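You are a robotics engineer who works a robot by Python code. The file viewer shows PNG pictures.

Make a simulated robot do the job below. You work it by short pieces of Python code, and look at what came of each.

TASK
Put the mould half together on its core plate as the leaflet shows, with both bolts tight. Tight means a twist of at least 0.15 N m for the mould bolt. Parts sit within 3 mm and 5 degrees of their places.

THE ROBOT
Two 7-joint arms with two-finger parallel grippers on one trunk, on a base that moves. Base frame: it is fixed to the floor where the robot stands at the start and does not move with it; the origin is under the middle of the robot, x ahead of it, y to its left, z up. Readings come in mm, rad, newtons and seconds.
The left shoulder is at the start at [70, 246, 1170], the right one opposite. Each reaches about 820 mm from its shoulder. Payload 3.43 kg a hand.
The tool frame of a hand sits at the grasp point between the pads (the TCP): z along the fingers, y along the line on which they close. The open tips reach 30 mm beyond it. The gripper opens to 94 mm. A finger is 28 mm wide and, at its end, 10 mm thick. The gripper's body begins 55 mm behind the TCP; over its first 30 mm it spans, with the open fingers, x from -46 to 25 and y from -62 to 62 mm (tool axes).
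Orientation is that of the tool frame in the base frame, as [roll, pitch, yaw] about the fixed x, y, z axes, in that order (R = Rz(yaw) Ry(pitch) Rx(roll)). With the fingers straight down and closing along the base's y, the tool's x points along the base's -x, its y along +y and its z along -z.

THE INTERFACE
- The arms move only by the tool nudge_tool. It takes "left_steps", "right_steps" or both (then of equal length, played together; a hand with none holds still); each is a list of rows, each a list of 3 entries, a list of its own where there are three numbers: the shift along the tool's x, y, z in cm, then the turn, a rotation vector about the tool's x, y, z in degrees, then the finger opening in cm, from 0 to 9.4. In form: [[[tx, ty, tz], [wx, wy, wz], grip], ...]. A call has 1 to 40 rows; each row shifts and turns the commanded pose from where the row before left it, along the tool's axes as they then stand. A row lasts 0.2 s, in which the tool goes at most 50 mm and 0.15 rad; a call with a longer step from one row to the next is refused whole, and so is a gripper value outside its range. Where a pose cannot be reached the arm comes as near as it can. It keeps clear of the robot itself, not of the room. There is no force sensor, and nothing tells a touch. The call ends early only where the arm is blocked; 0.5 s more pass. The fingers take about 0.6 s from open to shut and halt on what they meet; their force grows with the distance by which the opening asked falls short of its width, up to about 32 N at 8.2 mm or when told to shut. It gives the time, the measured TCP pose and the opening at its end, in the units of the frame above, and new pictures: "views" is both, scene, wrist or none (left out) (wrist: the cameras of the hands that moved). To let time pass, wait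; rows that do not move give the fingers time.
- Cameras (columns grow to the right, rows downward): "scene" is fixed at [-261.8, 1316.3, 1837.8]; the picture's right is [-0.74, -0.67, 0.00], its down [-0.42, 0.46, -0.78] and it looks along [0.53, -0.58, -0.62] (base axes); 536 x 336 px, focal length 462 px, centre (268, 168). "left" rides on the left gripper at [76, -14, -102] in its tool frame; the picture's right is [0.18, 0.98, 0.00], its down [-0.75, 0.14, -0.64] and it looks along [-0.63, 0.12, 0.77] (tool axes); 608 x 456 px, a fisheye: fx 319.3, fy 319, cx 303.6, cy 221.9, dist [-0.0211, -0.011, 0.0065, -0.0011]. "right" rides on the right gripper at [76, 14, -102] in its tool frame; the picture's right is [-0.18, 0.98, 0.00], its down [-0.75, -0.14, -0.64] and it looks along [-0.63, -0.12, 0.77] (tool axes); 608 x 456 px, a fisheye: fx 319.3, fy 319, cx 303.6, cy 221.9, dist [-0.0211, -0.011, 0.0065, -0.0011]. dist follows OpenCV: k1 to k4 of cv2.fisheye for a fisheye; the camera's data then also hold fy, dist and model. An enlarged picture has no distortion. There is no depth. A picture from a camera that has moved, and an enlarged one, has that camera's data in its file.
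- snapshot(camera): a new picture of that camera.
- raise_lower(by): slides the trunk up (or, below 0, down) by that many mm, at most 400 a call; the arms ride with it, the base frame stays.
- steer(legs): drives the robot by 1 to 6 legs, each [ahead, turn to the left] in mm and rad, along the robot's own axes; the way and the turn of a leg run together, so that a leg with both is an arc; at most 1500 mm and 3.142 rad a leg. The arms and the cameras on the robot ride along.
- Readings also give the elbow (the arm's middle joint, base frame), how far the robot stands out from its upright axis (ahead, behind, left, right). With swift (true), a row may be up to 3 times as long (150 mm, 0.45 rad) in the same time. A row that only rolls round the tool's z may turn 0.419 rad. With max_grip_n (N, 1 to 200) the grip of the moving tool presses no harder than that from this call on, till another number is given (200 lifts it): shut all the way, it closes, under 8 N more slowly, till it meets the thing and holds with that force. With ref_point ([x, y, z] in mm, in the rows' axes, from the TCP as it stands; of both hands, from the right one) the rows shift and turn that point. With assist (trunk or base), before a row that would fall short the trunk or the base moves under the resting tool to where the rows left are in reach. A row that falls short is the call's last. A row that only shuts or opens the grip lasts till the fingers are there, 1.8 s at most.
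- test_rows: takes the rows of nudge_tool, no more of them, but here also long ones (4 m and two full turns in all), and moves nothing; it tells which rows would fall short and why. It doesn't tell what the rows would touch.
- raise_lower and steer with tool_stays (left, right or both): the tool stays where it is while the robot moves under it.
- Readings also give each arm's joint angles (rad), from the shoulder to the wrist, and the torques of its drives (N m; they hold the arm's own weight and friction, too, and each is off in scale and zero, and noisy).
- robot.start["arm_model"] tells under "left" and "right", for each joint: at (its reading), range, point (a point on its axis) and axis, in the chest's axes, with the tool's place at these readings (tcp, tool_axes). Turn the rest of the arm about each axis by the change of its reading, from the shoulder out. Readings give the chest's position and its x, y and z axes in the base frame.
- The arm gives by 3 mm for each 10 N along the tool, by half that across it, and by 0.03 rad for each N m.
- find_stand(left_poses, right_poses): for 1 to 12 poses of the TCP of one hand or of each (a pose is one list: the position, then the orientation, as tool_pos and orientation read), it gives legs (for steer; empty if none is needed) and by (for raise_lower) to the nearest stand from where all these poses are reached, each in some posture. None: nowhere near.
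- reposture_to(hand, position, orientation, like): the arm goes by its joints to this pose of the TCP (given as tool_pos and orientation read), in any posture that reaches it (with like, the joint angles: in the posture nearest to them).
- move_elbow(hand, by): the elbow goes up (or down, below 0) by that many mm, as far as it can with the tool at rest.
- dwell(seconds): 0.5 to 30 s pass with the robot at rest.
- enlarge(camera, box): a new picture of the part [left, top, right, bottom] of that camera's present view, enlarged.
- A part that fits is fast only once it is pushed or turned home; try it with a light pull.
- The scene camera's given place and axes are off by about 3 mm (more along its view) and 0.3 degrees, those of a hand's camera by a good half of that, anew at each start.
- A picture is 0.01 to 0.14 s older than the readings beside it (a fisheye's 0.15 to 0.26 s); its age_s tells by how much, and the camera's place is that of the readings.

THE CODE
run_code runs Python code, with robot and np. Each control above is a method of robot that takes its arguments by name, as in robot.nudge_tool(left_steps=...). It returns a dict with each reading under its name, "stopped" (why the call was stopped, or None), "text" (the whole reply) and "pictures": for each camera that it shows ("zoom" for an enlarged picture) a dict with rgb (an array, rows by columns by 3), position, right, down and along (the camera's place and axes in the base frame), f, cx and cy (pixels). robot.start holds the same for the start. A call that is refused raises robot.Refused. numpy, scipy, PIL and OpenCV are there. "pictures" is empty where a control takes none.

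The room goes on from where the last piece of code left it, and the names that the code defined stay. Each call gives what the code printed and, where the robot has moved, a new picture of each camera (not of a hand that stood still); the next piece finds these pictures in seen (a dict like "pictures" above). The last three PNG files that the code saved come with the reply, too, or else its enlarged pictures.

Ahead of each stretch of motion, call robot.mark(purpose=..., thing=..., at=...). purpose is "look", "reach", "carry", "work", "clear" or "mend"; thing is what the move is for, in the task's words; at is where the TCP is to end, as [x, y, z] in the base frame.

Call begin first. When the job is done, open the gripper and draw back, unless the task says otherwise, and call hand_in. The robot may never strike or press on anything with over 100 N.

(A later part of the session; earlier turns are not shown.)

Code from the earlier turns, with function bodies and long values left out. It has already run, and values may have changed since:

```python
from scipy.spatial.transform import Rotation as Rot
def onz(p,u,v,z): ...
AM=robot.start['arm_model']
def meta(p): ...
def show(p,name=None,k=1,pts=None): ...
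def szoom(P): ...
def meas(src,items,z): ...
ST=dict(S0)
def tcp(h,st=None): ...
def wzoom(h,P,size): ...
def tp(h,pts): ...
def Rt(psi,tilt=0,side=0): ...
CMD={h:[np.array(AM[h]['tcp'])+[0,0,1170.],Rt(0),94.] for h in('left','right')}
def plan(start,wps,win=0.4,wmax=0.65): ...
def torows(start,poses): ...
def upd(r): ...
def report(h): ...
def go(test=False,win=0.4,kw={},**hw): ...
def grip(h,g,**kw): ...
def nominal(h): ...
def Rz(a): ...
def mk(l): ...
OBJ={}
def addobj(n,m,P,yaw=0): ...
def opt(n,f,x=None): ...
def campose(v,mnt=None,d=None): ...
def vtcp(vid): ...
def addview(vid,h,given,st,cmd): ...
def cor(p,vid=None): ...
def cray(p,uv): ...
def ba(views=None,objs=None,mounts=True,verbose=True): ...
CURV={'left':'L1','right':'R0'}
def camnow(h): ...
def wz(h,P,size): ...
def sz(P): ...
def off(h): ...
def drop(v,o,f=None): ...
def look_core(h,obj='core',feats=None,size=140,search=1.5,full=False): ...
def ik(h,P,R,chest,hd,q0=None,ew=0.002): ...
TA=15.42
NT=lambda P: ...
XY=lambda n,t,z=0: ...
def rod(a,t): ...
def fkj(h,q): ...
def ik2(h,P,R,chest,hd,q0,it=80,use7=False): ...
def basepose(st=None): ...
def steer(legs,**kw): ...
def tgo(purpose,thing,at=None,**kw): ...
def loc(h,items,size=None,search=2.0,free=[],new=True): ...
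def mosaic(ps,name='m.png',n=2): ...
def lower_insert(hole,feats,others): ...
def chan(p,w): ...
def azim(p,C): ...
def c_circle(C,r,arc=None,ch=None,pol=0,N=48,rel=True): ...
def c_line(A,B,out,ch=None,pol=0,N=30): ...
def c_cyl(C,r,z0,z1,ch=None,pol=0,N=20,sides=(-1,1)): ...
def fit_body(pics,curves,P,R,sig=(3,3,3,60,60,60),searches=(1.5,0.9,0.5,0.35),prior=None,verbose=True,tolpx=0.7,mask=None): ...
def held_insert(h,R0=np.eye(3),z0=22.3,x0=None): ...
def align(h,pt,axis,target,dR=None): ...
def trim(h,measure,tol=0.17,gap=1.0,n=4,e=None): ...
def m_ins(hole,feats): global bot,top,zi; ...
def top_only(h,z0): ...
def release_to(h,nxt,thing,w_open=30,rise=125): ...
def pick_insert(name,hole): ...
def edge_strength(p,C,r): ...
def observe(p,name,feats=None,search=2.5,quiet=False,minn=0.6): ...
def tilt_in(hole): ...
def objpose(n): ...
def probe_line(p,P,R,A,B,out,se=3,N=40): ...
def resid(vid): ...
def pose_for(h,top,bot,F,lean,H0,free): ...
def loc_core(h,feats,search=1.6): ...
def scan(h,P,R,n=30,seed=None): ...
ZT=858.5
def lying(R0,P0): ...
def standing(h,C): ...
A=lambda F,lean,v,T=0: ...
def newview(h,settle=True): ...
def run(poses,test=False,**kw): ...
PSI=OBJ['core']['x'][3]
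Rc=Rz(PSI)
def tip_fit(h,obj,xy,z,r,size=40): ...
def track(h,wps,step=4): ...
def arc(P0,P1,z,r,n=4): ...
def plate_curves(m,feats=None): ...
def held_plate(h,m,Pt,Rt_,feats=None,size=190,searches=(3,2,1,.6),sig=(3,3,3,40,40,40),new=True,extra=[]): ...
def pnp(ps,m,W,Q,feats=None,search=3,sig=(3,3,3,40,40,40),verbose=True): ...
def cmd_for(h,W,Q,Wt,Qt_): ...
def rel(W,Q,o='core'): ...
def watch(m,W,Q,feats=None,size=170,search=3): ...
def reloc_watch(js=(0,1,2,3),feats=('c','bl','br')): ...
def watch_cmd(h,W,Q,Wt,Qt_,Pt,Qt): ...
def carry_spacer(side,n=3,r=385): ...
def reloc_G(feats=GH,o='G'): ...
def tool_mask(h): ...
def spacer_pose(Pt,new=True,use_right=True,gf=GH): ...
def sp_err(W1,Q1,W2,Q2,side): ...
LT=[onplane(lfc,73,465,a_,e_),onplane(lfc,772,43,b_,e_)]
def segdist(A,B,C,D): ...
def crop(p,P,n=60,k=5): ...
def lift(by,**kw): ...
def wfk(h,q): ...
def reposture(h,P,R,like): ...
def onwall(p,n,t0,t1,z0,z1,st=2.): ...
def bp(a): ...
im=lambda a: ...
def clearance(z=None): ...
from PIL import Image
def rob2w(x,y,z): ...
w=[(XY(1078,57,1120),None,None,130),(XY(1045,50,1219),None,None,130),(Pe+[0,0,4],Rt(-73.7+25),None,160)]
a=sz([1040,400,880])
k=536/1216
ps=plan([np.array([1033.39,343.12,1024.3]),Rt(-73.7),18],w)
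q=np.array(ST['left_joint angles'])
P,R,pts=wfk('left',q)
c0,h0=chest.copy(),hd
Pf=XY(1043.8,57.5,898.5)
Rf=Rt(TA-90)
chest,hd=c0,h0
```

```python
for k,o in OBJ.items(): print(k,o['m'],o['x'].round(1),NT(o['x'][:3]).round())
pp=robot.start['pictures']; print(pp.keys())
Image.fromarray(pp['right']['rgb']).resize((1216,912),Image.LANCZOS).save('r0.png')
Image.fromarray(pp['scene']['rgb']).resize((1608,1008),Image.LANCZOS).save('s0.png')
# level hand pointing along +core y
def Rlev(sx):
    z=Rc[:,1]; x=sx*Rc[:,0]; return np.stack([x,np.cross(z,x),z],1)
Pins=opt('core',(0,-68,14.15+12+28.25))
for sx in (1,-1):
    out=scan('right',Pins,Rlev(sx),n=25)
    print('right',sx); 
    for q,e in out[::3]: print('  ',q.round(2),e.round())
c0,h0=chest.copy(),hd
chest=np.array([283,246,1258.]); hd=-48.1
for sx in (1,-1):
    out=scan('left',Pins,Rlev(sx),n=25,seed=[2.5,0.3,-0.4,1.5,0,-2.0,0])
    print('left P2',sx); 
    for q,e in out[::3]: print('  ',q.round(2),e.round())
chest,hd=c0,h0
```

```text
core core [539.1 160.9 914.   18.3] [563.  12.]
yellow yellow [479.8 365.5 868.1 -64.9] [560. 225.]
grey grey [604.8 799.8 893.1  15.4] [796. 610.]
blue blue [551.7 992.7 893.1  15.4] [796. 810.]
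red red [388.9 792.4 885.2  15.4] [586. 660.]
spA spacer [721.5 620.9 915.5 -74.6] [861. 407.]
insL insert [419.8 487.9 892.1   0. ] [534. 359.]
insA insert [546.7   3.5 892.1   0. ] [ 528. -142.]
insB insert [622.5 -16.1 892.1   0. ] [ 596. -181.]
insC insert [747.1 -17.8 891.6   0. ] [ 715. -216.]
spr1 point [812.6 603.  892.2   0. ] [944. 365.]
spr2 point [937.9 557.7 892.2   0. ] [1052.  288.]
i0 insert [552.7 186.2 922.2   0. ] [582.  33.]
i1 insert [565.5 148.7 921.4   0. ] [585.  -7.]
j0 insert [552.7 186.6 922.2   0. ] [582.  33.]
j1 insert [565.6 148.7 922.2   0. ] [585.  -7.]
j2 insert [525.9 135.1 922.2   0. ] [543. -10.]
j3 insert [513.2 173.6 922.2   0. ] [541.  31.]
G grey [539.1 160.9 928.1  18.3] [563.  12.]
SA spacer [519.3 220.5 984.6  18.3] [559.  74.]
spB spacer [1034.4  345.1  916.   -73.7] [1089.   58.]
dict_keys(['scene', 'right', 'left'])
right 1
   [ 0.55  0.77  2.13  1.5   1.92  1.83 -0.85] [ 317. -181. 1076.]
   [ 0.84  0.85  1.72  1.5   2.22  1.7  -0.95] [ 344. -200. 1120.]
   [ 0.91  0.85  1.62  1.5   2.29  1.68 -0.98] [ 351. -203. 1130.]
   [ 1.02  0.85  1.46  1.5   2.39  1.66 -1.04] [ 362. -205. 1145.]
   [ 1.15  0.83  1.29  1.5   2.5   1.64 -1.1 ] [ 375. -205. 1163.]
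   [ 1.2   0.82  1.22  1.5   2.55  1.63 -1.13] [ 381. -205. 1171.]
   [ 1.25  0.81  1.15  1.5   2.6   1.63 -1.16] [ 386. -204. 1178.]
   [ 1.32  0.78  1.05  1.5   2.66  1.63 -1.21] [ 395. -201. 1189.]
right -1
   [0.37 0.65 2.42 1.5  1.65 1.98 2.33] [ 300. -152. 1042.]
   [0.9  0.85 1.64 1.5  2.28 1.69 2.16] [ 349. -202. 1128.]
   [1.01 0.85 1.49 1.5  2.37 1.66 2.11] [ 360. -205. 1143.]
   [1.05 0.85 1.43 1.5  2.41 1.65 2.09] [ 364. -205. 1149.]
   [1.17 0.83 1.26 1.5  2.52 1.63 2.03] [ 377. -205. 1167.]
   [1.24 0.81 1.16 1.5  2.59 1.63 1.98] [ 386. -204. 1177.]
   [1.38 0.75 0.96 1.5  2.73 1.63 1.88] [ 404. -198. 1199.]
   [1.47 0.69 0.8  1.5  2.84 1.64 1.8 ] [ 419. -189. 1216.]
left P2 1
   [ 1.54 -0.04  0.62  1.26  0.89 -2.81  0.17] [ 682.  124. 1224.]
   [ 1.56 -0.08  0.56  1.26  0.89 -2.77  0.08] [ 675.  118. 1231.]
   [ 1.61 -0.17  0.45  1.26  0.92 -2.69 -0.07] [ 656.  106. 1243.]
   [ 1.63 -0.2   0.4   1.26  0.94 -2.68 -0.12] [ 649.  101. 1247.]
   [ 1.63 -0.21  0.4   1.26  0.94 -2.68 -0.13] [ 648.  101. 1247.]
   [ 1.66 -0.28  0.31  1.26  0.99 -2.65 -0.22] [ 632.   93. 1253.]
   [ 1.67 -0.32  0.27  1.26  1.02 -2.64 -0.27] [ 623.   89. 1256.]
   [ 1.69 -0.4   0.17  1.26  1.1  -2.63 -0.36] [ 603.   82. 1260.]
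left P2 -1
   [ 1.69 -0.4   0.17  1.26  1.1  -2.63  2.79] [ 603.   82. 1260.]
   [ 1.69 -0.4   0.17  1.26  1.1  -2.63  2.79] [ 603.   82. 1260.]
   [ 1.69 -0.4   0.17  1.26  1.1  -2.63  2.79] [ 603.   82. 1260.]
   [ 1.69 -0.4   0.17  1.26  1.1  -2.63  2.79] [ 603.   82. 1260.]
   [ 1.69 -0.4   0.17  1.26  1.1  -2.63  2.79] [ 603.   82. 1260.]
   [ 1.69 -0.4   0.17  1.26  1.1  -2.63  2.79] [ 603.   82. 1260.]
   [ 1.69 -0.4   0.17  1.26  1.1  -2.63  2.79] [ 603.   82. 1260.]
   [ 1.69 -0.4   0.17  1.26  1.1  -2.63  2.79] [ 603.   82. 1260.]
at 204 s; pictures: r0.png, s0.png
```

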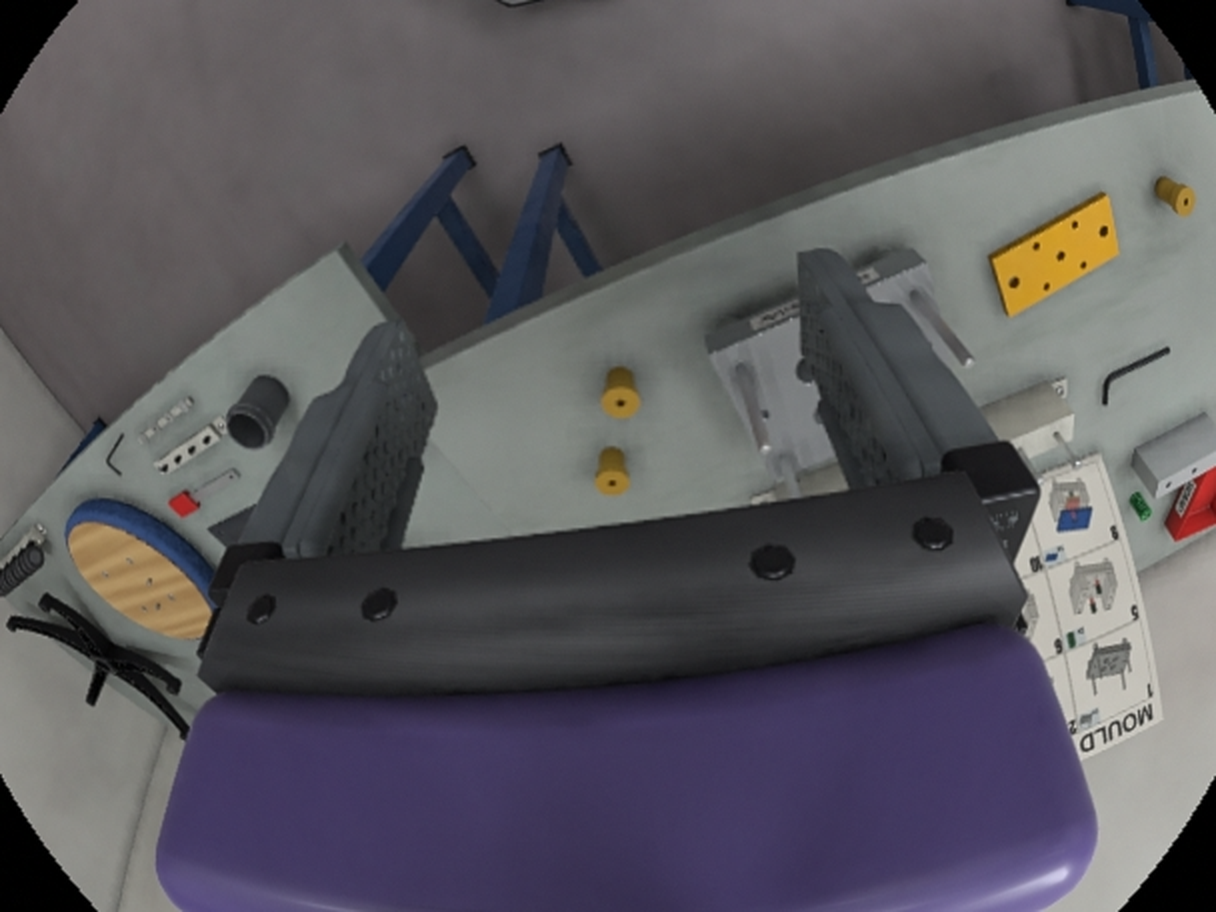

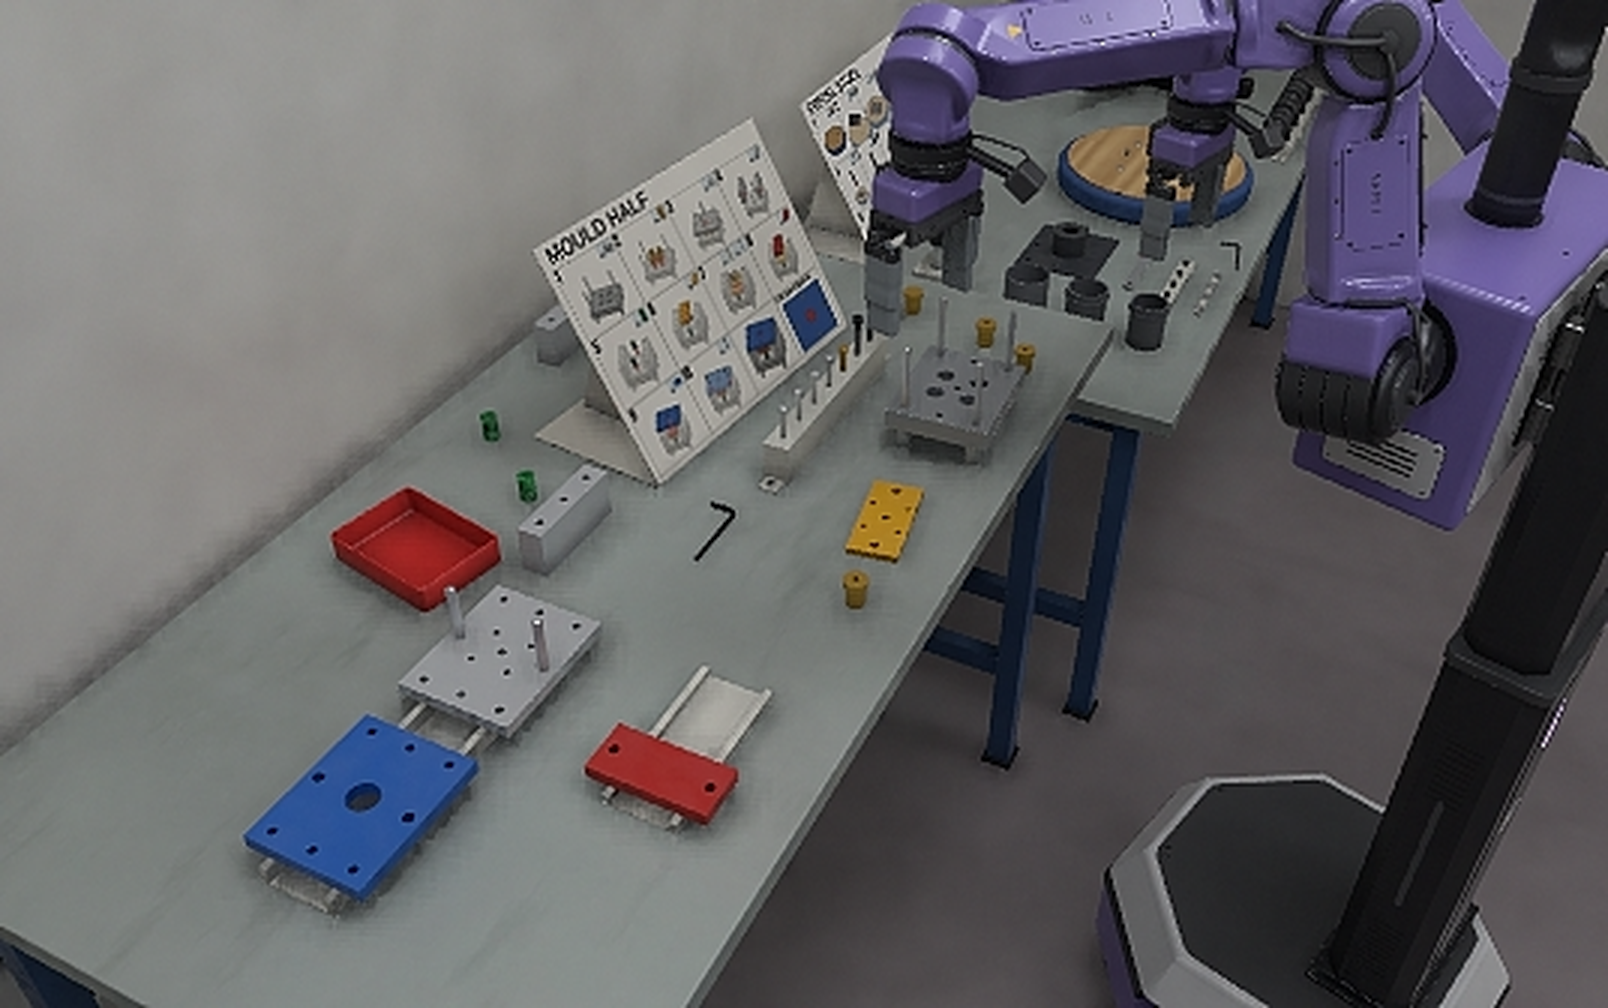

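```python
robot.mark(purpose='mend',thing='spacer block',at=[float(x) for x in XY(1060,57.5,899)])
r=steer([[75,float(np.radians(-35))]]); ST['_moved']=True; chest,hd=basepose(); print(chest,hd)
Rf=Rt(TA-90)
w=[(XY(1050,52,1200),Rf,94,160),(XY(1062,57.5,1130),None,None,130),(XY(1062,57.5,1030),None,None,110)]
track('left',w,step=3)
tgo(None,None,left=w); clearance()
newview('left'); pl=wz('left',XY(1044,57.5,888.5),230); mosaic([pl,sz([1000,345,1130])])
```

```text
None [283.9, 244.5, -0.84] [ 284.1  245.  1259.3] -48.109037747539006
left tcp [ 901.   155.  1219.3] cmd [ 899.79  152.31 1218.5 ] d [1.21 2.69 0.8 ] drot [ 0.16  0.26 -0.33] w 18.1 
  q [2.782, -0.005, -0.44, 1.676, 0.555, -1.356, -0.117] elbow [609.6, 270.3, 1521.0] tq [12.86, -3.42, -0.88, -5.69, 0.0, 0.0, -0.09] chest [284.1, 245.0, 1259.3] t 206.2
right tcp [ 430.8 -240.  1198.1] cmd [ 430.18 -240.87 1198.34] d [ 0.62  0.87 -0.24] drot [-0.03  0.29  0.18] w 91.8 
  q [1.824, 1.045, 1.531, 1.696, 1.616, 2.025, 1.077] elbow [83.4, -250.2, 1301.9] tq [15.07, -2.34, 8.61, -1.31, 0.46, 0.17, -0.08] chest [284.1, 245.0, 1259.3] t 206.2
[ 284.1  245.  1259.3] -48.109037747539006
0 [ 904.  159. 1218.] [ 2.79  0.01 -0.44  1.68  0.53 -1.34 -0.13] 0.0 [ 609.  274. 1521.] 462
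3 [ 945.  233. 1210.] [ 2.77  0.12 -0.59  1.64  0.49 -1.33 -0.49] 0.0 [ 637.  298. 1517.] 470
6 [ 990.  313. 1200.] [ 2.68  0.22 -0.79  1.51  0.59 -1.36 -0.92] 0.0 [ 672.  306. 1498.] 495
9 [1007.  336. 1139.] [ 2.5   0.26 -0.86  1.5   0.71 -1.25 -1.15] 0.0 [ 705.  289. 1468.] 498
12 [1008.  338. 1073.] [ 2.37  0.3  -0.83  1.52  0.78 -1.1  -1.27] 0.0 [ 729.  277. 1438.] 495
15 [1008.  338. 1030.] [ 2.28  0.34 -0.79  1.51  0.8  -1.01 -1.32] 0.0 [ 744.  275. 1417.] 496
16 rows: every row is in reach
left tcp [1010.7  341.7 1030.1] cmd [1008.48  337.81 1030.  ] d [2.22 3.89 0.1 ] drot [ 0.31  0.18 -0.4 ] w 92.9 
  q [2.532, 0.63, -0.56, 1.496, 0.099, -0.951, -0.922] elbow [749.9, 371.3, 1429.3] tq [11.48, -9.02, 1.28, -4.85, -0.07, 0.13, -0.14] chest [284.5, 246.0, 1259.2] t 209.7
elbow [ 750.14  368.63 1429.25] wrist [1064.54   58.01] 1219.7716595661777 forearm axis to leaflet top 149.0 j6 axis (n,t,z) [-0.53 -0.69  0.5 ]
at 210 s; pictures: scene, right, left, m.png
```

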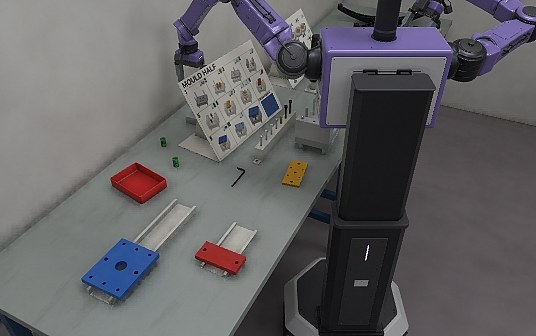

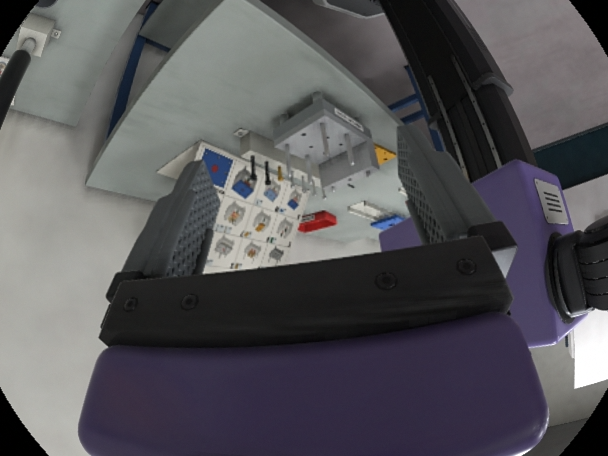

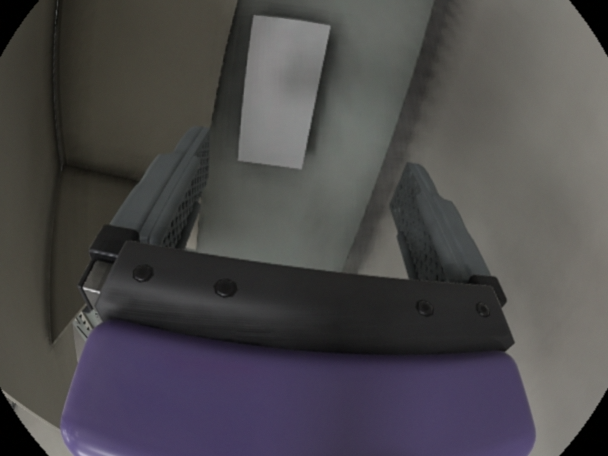

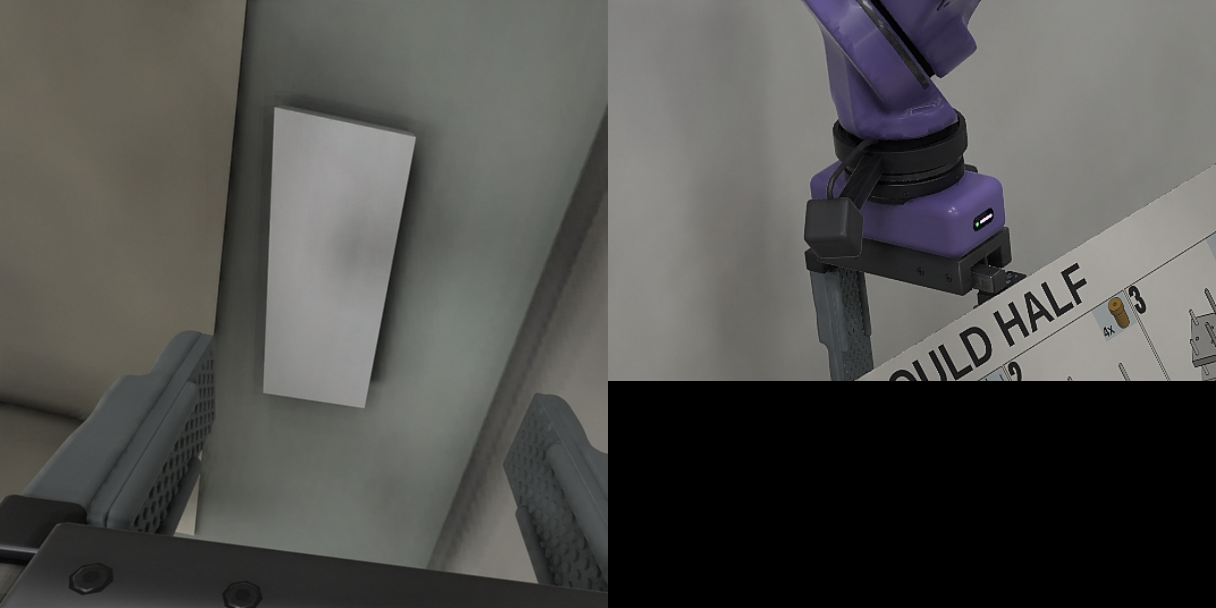

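```python
def rect(a,b,z=0,N=30,**k):
    return [c_line((-a+2,s*b,z),(a-2,s*b,z),(0,s,0),N=N,**k) for s in(1,-1)]+[c_line((s*a,-b+2,z),(s*a,b-2,z),(s,0,0),N=N,**k) for s in(1,-1)]
SPF=rect(63,28.25)
for uv in [(275,107),(415,137),(365,407),(264,392)]: print(NT(onz(pl,*uv,888.5)))
Wf=np.mean([onz(pl,*uv,888.5) for uv in [(275,107),(415,137),(365,407),(264,392)]],0)
Wf,Qf=fit_body([pl],SPF,Wf,Rz(TA+90),sig=(4,4,3,3,3,60),searches=(3,2,1,.6,.4),mask=tool_mask('left'))
print(NT(Wf),Wf[2],Rot.from_matrix(Rz(TA+90).T@Qf).as_rotvec()*57.3, 'off',off('left'),NT(off('left')))
mosaic([pl])
for n_,z_ in [(1060,930),(1060,912),(1075,900),(1080,899)]:
    out=scan('left',XY(n_,57.5,z_),Rf,n=14,seed=[2.24,0.8,-0.3,1.4,-0.2,-0.8,-0.8])
    print(n_,z_,[(round(segdist(wfk('left',q)[2][3],wfk('left',q)[2][5],*LT)),round(q[1],2),round(q[2],2),round(e[2])) for q,e in out[::2]])
```

```text
[1015.17  121.5 ]
[1071.28  122.11]
[1073.55   -3.33]
[1017.17   -4.2 ]
fit n 120 inl 1.0 rms px 0.08 sd [0.04 0.05 0.22 2.52 2.81 1.06]
[1044.24   58.88] 889.3957253977534 [ 0.   -0.1   0.78] off [ 2.06  3.23 -0.01] [2.84 2.56]
1060 930 [(80, np.float64(1.03), np.float64(-0.21), 1347), (82, np.float64(0.93), np.float64(-0.28), 1358), (82, np.float64(0.84), np.float64(-0.34), 1365), (80, np.float64(0.54), np.float64(-0.56), 1366), (82, np.float64(0.79), np.float64(-0.38), 1368), (82, np.float64(0.76), np.float64(-0.4), 1369), (82, np.float64(0.72), np.float64(-0.43), 1370)]
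1060 912 [(70, np.float64(1.05), np.float64(-0.14), 1334), (72, np.float64(0.95), np.float64(-0.22), 1345), (72, np.float64(0.86), np.float64(-0.3), 1352), (72, np.float64(0.85), np.float64(-0.3), 1352), (72, np.float64(0.81), np.float64(-0.33), 1355), (72, np.float64(0.78), np.float64(-0.36), 1356), (72, np.float64(0.74), np.float64(-0.39), 1356)]
1075 900 [(69, np.float64(1.07), np.float64(-0.04), 1316), (71, np.float64(0.99), np.float64(-0.13), 1325), (72, np.float64(0.89), np.float64(-0.22), 1333), (69, np.float64(0.6), np.float64(-0.49), 1333), (73, np.float64(0.84), np.float64(-0.27), 1335), (73, np.float64(0.82), np.float64(-0.29), 1336), (72, np.float64(0.77), np.float64(-0.33), 1337)]
1080 899 [(70, np.float64(1.08), np.float64(-0.01), 1312), (72, np.float64(1.0), np.float64(-0.1), 1321), (74, np.float64(0.9), np.float64(-0.2), 1328), (70, np.float64(0.61), np.float64(-0.49), 1329), (74, np.float64(0.85), np.float64(-0.25), 1331), (74, np.float64(0.83), np.float64(-0.28), 1332), (74, np.float64(0.78), np.float64(-0.32), 1333)]
at 210 s; pictures: m.png
```

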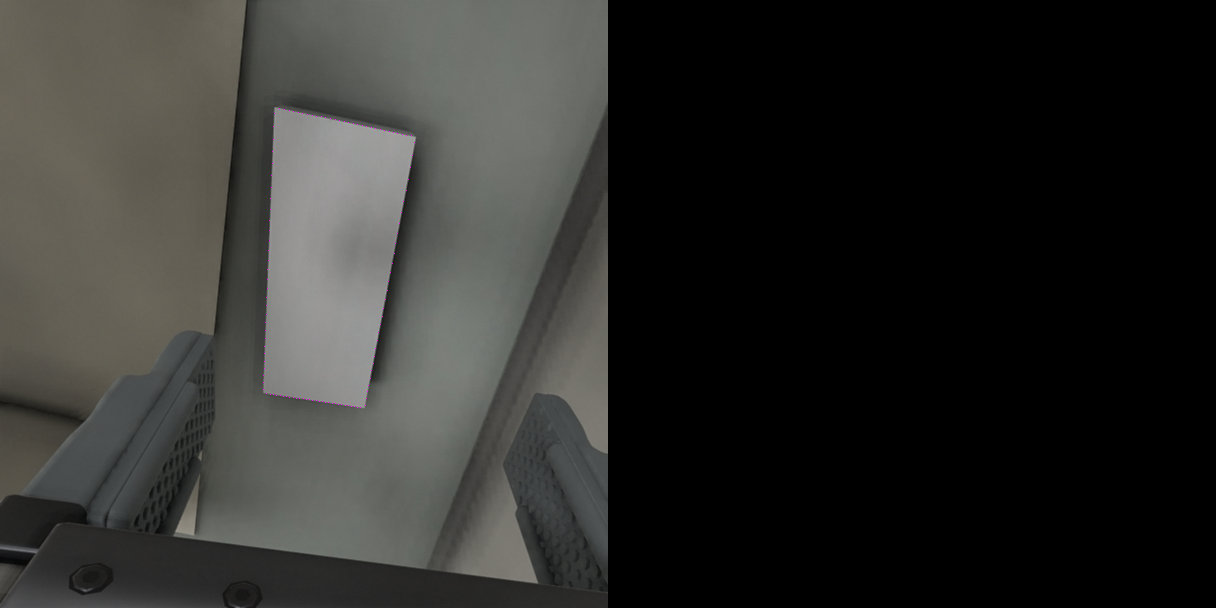

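```python
Rf=Rt(TA-90+1.1)
tgo(None,None,left=[(XY(1057,56.5,932),Rf,None,90)]); clearance()
newview('left'); pl=wz('left',Wf,200)
W2,Q2=fit_body([pl],SPF,Wf,Qf,sig=(4,4,3,3,3,60),searches=(3,2,1,.6,.4),mask=tool_mask('left'))
P,R=vtcp(CURV['left']); print('block in tool',R.T@(W2-P),np.degrees(Rot.from_matrix((R@Rt(180).T).T@Q2).as_rotvec()),NT(off('left')))
mosaic([pl,sz([980,345,1150])])
```

```text
8 rows: every row is in reach
left tcp [1005.2  339.7  932. ] cmd [1003.93  335.51  932.  ] d [1.27 4.19 0.  ] drot [-0.03  0.09 -0.29] w 92.9 
  q [2.267, 0.724, -0.428, 1.433, 0.082, -0.75, -0.983] elbow [783.2, 360.4, 1373.0] tq [12.95, -7.41, 0.6, -3.61, -0.04, -0.02, -0.12] chest [284.5, 246.1, 1259.6] t 212.4
elbow [ 782.18  359.41 1372.6 ] wrist [1058.91   58.07] 1122.7597900232047 forearm axis to leaflet top 83.0 j6 axis (n,t,z) [-0.47 -0.73  0.5 ]
fit n 120 inl 1.0 rms px 0.07 sd [0.05 0.05 0.16 2.08 2.73 1.09]
block in tool [ -1.04 -14.92  43.75] [-0.14 -0.04  0.08] [2.51 3.36]
at 213 s; pictures: scene, left, m.png
```

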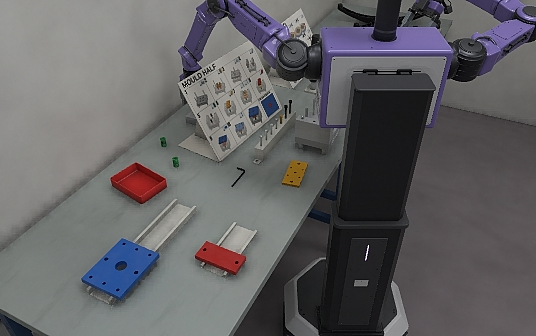

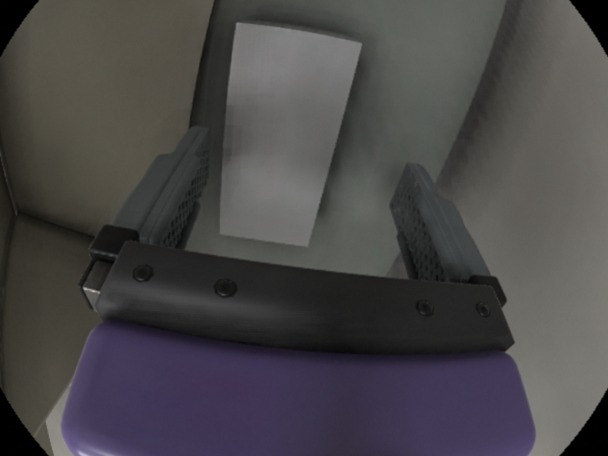

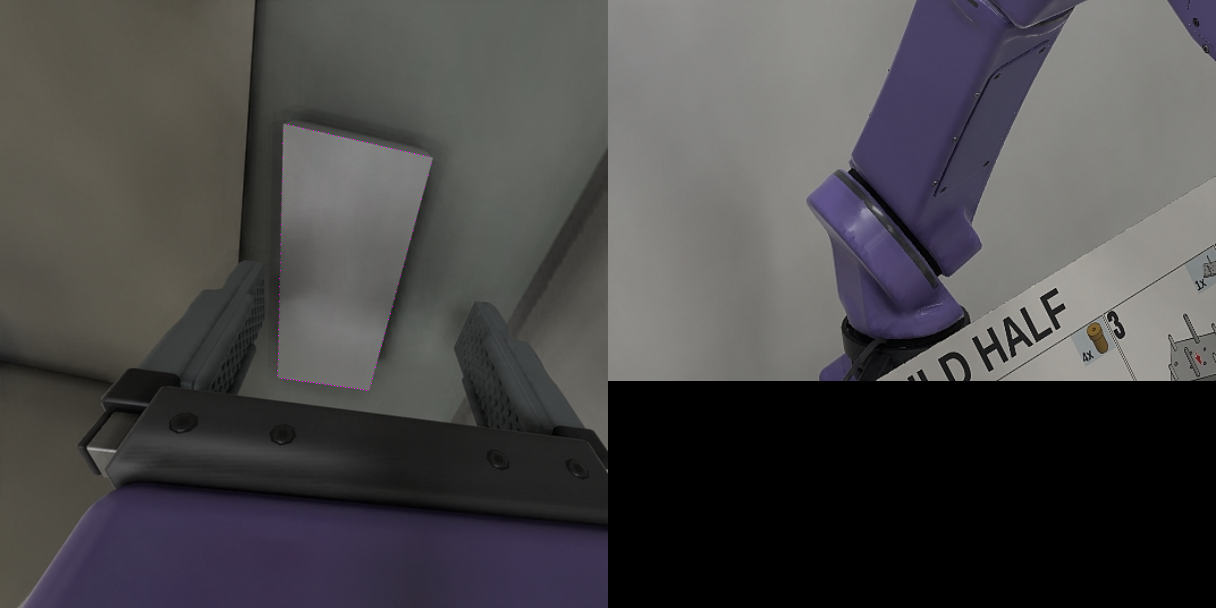

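```python
Pg=XY(1066,55.6,894)
tgo(None,None,left=[(XY(1057,55.6,912),None,None,45),(Pg,None,None,35),(None,None,None,50,0.4),(None,None,58,50,0.8),(None,None,38,50,0.4),(None,None,None,50,0.5)])
clearance()
tgo(None,None,left=[(Pg+[0,0,8],None,None,30),(Pg+[0,0,70],None,None,70)],win=0.6)
newview('left'); P,R=vtcp(CURV['left'])
Wg=P+R@np.array([0,0,5.7]); Qg=R@Rt(180).T
SPFh=[c_line((0,s*28.25,0),(61,s*28.25,0),(0,s,0)) for s in(1,-1)]+[c_line((63,-26,0),(63,26,0),(1,0,0))]
pl=wz('left',Wg,170); W1,Q1=fit_body([pl],SPF,Wg,Qg,sig=(3,1,3,10,30,10),searches=(3,2,1,.6,.4),mask=tool_mask('left')); print('in tool',R.T@(W1-P),np.degrees(Rot.from_matrix(Qg.T@Q1).as_rotvec()))
mosaic([pl])
```

```text
18 rows: every row is in reach
left tcp [1014.3  341.   894.9] cmd [1012.84  337.04  894.  ] d [1.46 3.96 0.9 ] drot [ 0.03 -0.09 -0.35] w 56.7 
  q [2.108, 0.775, -0.326, 1.318, 0.082, -0.731, -0.998] elbow [793.8, 360.3, 1337.2] tq [12.97, -6.32, 0.96, -3.74, 0.06, 0.3, -0.05] chest [284.4, 246.0, 1259.6] t 219.0
elbow [ 794.36  358.36 1337.73] wrist [1068.15   56.9 ] 1085.0906227212126 forearm axis to leaflet top 67.0 j6 axis (n,t,z) [-0.46 -0.73  0.5 ]
9 rows: every row is in reach
left tcp [1015.9  340.6  963.7] cmd [1012.84  337.04  964.  ] d [ 3.06  3.56 -0.3 ] drot [ 0.1   0.05 -0.35] w 56.7 
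  q [2.346, 0.705, -0.466, 1.426, 0.087, -0.829, -0.953] elbow [774.7, 364.1, 1388.2] tq [14.61, -9.93, 1.12, -5.5, 0.04, -0.05, -0.07] chest [284.4, 245.4, 1259.4] t 221.2
fit n 78 inl 0.91 rms px 0.34 sd [0.07 0.05 0.31 7.05 8.93 1.57]
in tool [0.62 0.04 6.13] [-0.05 -0.16  0.03]
at 222 s; pictures: scene, left, m.png
```

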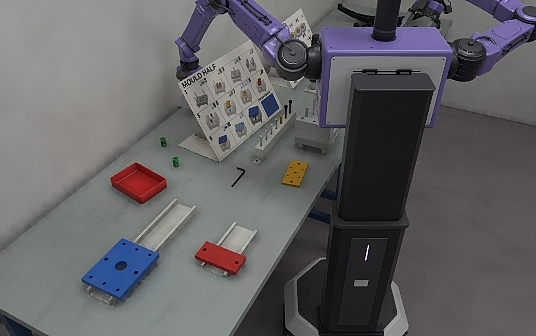

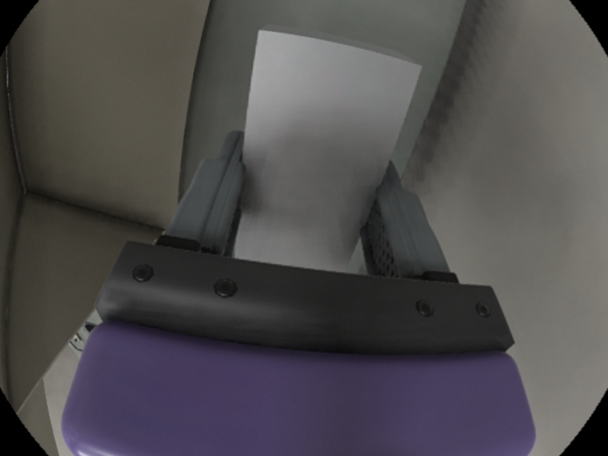

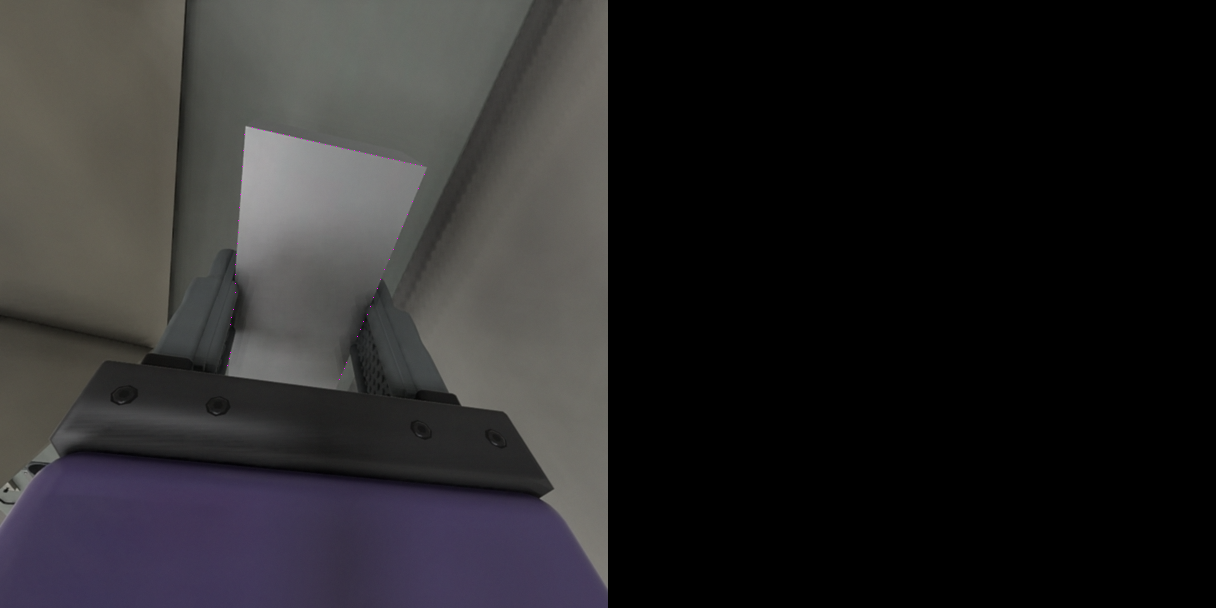

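```python
def inhand():
    newview('left'); P,R=vtcp(CURV['left'])
    Wg=P+R@np.array([0.6,0,6.1]); Qg=R@Rt(180).T
    pl=wz('left',Wg,170); W1,Q1=fit_body([pl],SPF,Wg,Qg,sig=(3,1,3,10,30,10),searches=(3,2,1,.6,.4),mask=tool_mask('left')); print('in tool',R.T@(W1-P),np.degrees(Rot.from_matrix(Qg.T@Q1).as_rotvec()),ST['left_width']); return pl
p0=inhand(); upd(robot.dwell(seconds=3)); p1=inhand()
Pd=XY(565,-165,ZT+36.1)
w=[(XY(1060,55,1110),None,None,110),(XY(1030,45,1190),None,None,110),(XY(890,-50,1190),Rt(-45),None,130),(XY(700,-150,1100),Rt(0),None,130),(Pd+[0,0,90],Rt(PSI),None,130),(Pd+[0,0,12],None,None,70)]
track('left',w,step=3)
print(go(test=True,left=w,win=0.6)['text'])
for P_,R_,g_ in plan(CMD['left'],w,0.6)[5:24]:
    d=min(segdist(P_+R_@np.array([-63,sy,36.]),P_+R_@np.array([63,sy,36.]),*LT) for sy in(-28,0,28)); print(NT(P_),P_[2].round(),round(d))
```

```text
fit n 78 inl 0.9 rms px 0.33 sd [0.07 0.05 0.32 7.13 8.95 1.59]
in tool [0.61 0.04 6.08] [-0.08 -0.1   0.04] 56.7
fit n 78 inl 0.9 rms px 0.33 sd [0.08 0.05 0.31 7.04 8.95 1.6 ]
in tool [0.61 0.04 6.02] [-0.09 -0.01  0.04] 56.7
0 [1013.  337.  970.] [ 2.36  0.69 -0.48  1.44  0.11 -0.83 -0.96] 0.0 [ 773.  360. 1393.] 509
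3 [1010.  336. 1029.] [ 2.49  0.57 -0.59  1.5   0.22 -0.94 -0.98] 0.0 [ 750.  351. 1430.] 498
6 [1008.  335. 1094.] [ 2.56  0.43 -0.7   1.52  0.4  -1.09 -1.01] 0.0 [ 723.  332. 1461.] 495
9 [ 992.  325. 1155.] [ 2.61  0.25 -0.81  1.56  0.6  -1.24 -1.04] 0.0 [ 688.  301. 1486.] 487
12 [ 960.  292. 1190.] [ 2.61  0.03 -0.87  1.66  0.79 -1.33 -0.96] 0.0 [ 647.  258. 1498.] 466
15 [ 910.  234. 1190.] [ 2.65 -0.16 -0.78  1.82  0.87 -1.31 -0.67] 0.0 [ 598.  225. 1505.] 432
18 [ 859.  177. 1183.] [ 2.78 -0.22 -0.56  1.93  0.78 -1.23 -0.25] 0.0 [ 561.  231. 1517.] 406
21 [ 808.  129. 1153.] [ 2.86 -0.17 -0.28  2.03  0.58 -1.06  0.24] 0.0 [ 555.  251. 1527.] 382
24 [ 756.   80. 1124.] [ 2.86 -0.06 -0.02  2.07  0.34 -0.92  0.81] 0.0 [ 574.  263. 1528.] 372
27 [ 704.   38. 1089.] [ 2.75  0.02  0.23  2.07  0.05 -0.82  1.4 ] 0.0 [ 605.  255. 1516.] 372
30 [ 649.   15. 1040.] [ 2.59  0.03  0.4   2.08 -0.25 -0.69  1.88] 0.0 [ 629.  225. 1492.] 369
33 [597.  -5. 991.] [ 2.42 -0.06  0.52  2.03 -0.46 -0.6   2.28] 0.0 [ 629.  179. 1459.] 380
36 [589.  -9. 948.] [ 2.28 -0.1   0.52  1.98 -0.65 -0.54  2.45] 0.0 [ 638.  154. 1427.] 393
39 [589.  -9. 910.] [ 2.17 -0.13  0.48  1.93 -0.78 -0.49  2.52] 0.0 [ 643.  136. 1398.] 406
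40 [589.  -9. 907.] [ 2.15 -0.13  0.48  1.92 -0.8  -0.49  2.54] 0.0 [ 645.  135. 1395.] 408
42 rows: every row is in reach
every row is in reach
[1062.01   55.2 ] 1061.0 123
[1060.97   55.06] 1083.0 106
[1058.29   54.32] 1104.0 90
[1053.54   52.82] 1125.0 76
[1046.77   50.59] 1145.0 63
[1038.84   47.75] 1165.0 55
[1027.46   41.92] 1180.0 48
[1011.84   32.39] 1188.0 39
[992.11  19.29] 1190.0 33
[970.88   4.88] 1190.0 32
[949.65  -9.52] 1190.0 32
[928.43 -23.93] 1190.0 32
[907.23 -37.98] 1189.0 31
[886.12 -51.02] 1185.0 27
[865.1  -63.01] 1178.0 22
[844.15 -74.13] 1168.0 28
[823.22 -85.15] 1158.0 44
[802.28 -96.17] 1148.0 63
[ 781.34 -107.19] 1139.0 83
at 225 s; pictures: scene, 616_zoom.png, 619_zoom.png
```

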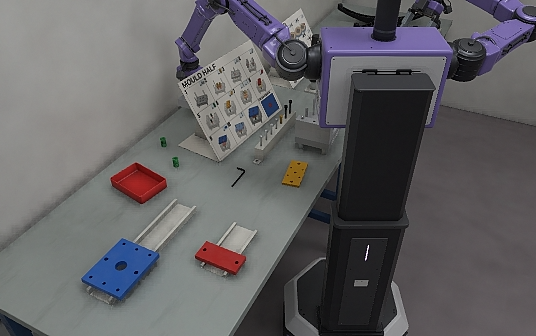

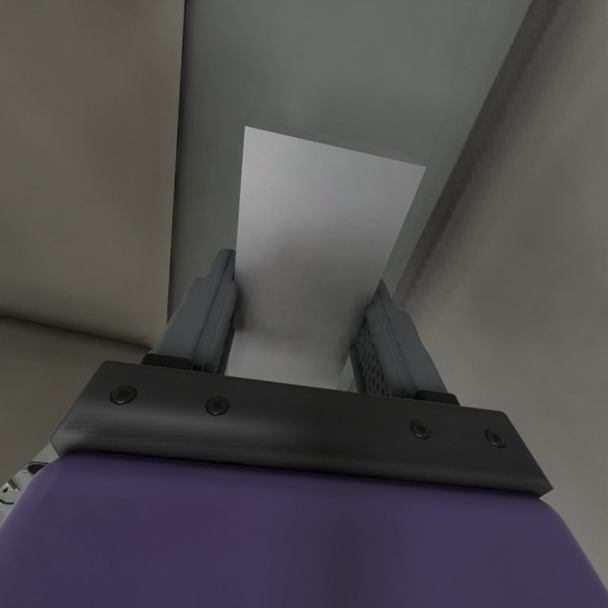

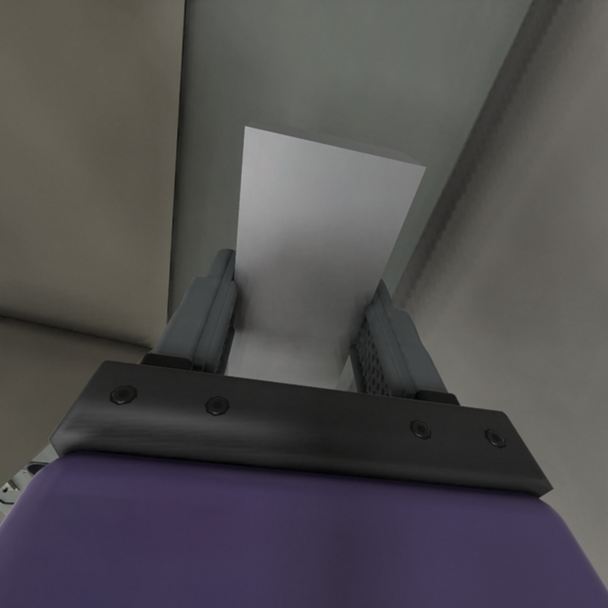

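```python
robot.mark(purpose='mend',thing='spacer block',at=[float(x) for x in Pd])
w=[(XY(1060,55,1110),None,None,115),(XY(1030,45,1190),None,None,115),(XY(860,-70,1190),Rt(-115),None,140),(XY(690,-150,1095),Rt(-145),None,140),(Pd+[0,0,90],Rt(PSI-180),None,140),(Pd+[0,0,12],None,None,80)]
print(min(min(segdist(P_+R_@np.array([-63,sy,36.]),P_+R_@np.array([63,sy,36.]),*LT) for sy in(-28,0,28)) for P_,R_,g_ in plan(CMD['left'],w,0.6)),len(plan(CMD['left'],w,0.6)))
tgo(None,None,left=w,win=0.6)
p1=inhand(); print(off('left'))
```

```text
31.512625862389587 39
39 rows: every row is in reach
left tcp [588.6  -3.9 909. ] cmd [588.53  -8.83 906.6 ] d [0.07 4.93 2.4 ] drot [0.4  0.19 0.02] w 56.7 
  q [2.25, -0.312, 0.384, 1.934, -0.288, -0.356, -1.054] elbow [590.5, 120.7, 1407.0] tq [15.56, 3.98, 1.7, -1.98, 0.01, 0.1, -0.07] chest [283.3, 245.7, 1260.6] t 233.5
fit n 78 inl 0.91 rms px 0.49 sd [0.05 0.08 0.33 8.83 7.23 1.59]
in tool [0.65 0.12 6.38] [-0.19 -0.36  0.13] 56.7
[-0.1   4.37  2.33]
at 234 s; pictures: scene, left, 626_zoom.png
```

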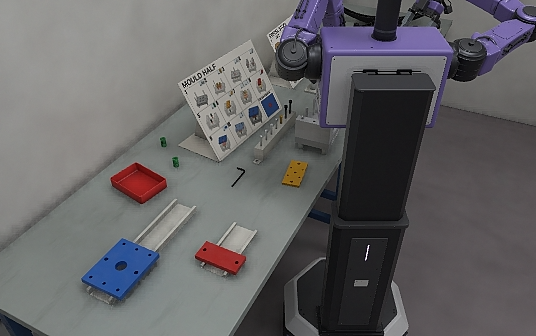

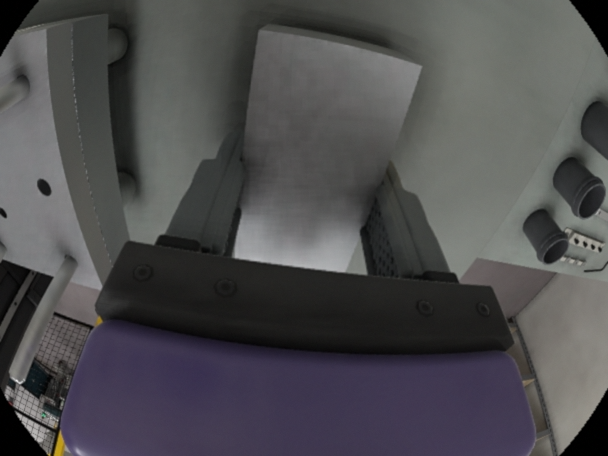

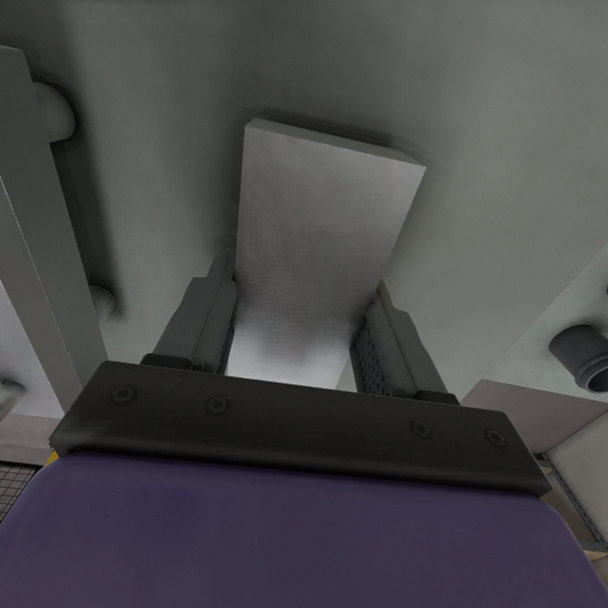

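```python
Pd1=CMD['left'][0]-[0,0,14.6]
tgo(None,None,left=[(Pd1+[0,0,3],None,None,30),(Pd1,None,None,12),(None,None,None,20,0.4),(None,None,74,50,0.4),(None,None,None,50,0.3)])
newview('left'); P,R=vtcp(CURV['left']); pl=wz('left',P+R@[0,0,6.3],170)
WfB,QfB=fit_body([pl],SPF,P+R@[0.6,0,6.3],R@Rt(180).T,sig=(3,3,3,5,5,20),searches=(3,2,1,.6,.4),mask=tool_mask('left')); print(WfB,Rot.from_matrix(QfB).as_euler('xyz',degrees=True))
Pw=rob2w(336,-37,1180)
robot.mark(purpose='clear',thing='spacer block',at=[float(x) for x in Pw])
w=[(Pd1+[0,0,50],None,None,110),(Pd1+[-20,-5,140],Rt(PSI-165),94,160),(Pw,Rt(-106.4),None,170)]
track('left',w,step=4)
tgo(None,None,left=w)
r=steer([[-75,float(np.radians(35))]]); ST['_moved']=True; chest,hd=basepose(); print(chest,hd)
```

```text
11 rows: every row is in reach
left tcp [587.7  -2.9 893.2] cmd [588.53  -8.83 892.  ] d [-0.83  5.93  1.2 ] drot [ 0.03  0.01 -0.15] w 73.1 
  q [2.21, -0.335, 0.363, 1.918, -0.302, -0.318, -1.056] elbow [589.4, 117.3, 1397.6] tq [13.45, 3.73, 1.2, -1.59, 0.0, 0.02, -0.11] chest [282.8, 246.0, 1260.6] t 236.7
fit n 78 inl 0.99 rms px 0.09 sd [0.04 0.05 0.19 4.75 3.8  1.2 ]
[589.42  -2.93 889.01] [ 0.06 -0.04 18.28]
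0 [589.  -9. 898.] [ 2.2  -0.29  0.39  1.91 -0.44 -0.36 -0.92] 0.0 [ 604.  118. 1398.] 411
4 [578. -12. 991.] [ 2.31  0.06  0.65  2.03 -0.73 -0.74 -0.39] 0.0 [ 666.  185. 1438.] 383
8 [ 527.  -22. 1102.] [ 2.37  0.22  0.99  2.03 -0.59 -1.18  0.31] 0.0 [ 684.  226. 1455.] 381
12 [ 481.  -30. 1180.] [ 2.33  0.23  1.28  1.94 -0.45 -1.51  0.91] 0.0 [ 687.  222. 1451.] 405
13 rows: every row is in reach
left tcp [ 481.4  -23.4 1180.8] cmd [ 480.62  -30.4  1180.  ] d [0.78 7.   0.8 ] drot [-0.05  0.05 -0.49] w 91.0 
  q [2.824, -0.01, 0.913, 1.957, 0.03, -1.169, 0.344] elbow [564.1, 262.3, 1530.7] tq [8.43, 6.57, 2.15, -5.08, 0.04, 0.07, -0.14] chest [282.9, 245.9, 1260.2] t 240.4
None [219.0, 281.7, -0.214] [ 220.9  281.8 1259.9] -12.228015864624417
left tcp [ 537.3  179.9 1181.9] cmd [ 543.02  173.77 1179.7 ] d [-5.72  6.13  2.2 ] drot [0.12 0.01 0.08] w 91.0 
  q [2.827, -0.012, 0.913, 1.958, 0.033, -1.169, 0.351] elbow [436.5, 460.9, 1527.7] tq [9.21, 5.81, 2.44, -5.23, 0.09, -0.06, -0.06] chest [220.9, 281.8, 1259.9] t 242.7
right tcp [ 624.9  -24.5 1198.2] cmd [ 625.49  -26.33 1198.04] d [-0.59  1.83  0.16] drot [-0.19  0.22  0.11] w 91.8 
  q [1.824, 1.045, 1.529, 1.696, 1.618, 2.023, 1.079] elbow [348.5, -238.9, 1301.2] tq [14.8, -1.43, 8.68, -0.94, 0.48, 0.14, -0.05] chest [220.9, 281.8, 1259.9] t 242.7
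[ 220.9  281.8 1259.9] -12.228015864624417
at 243 s; pictures: scene, right, left, 632_zoom.png
```

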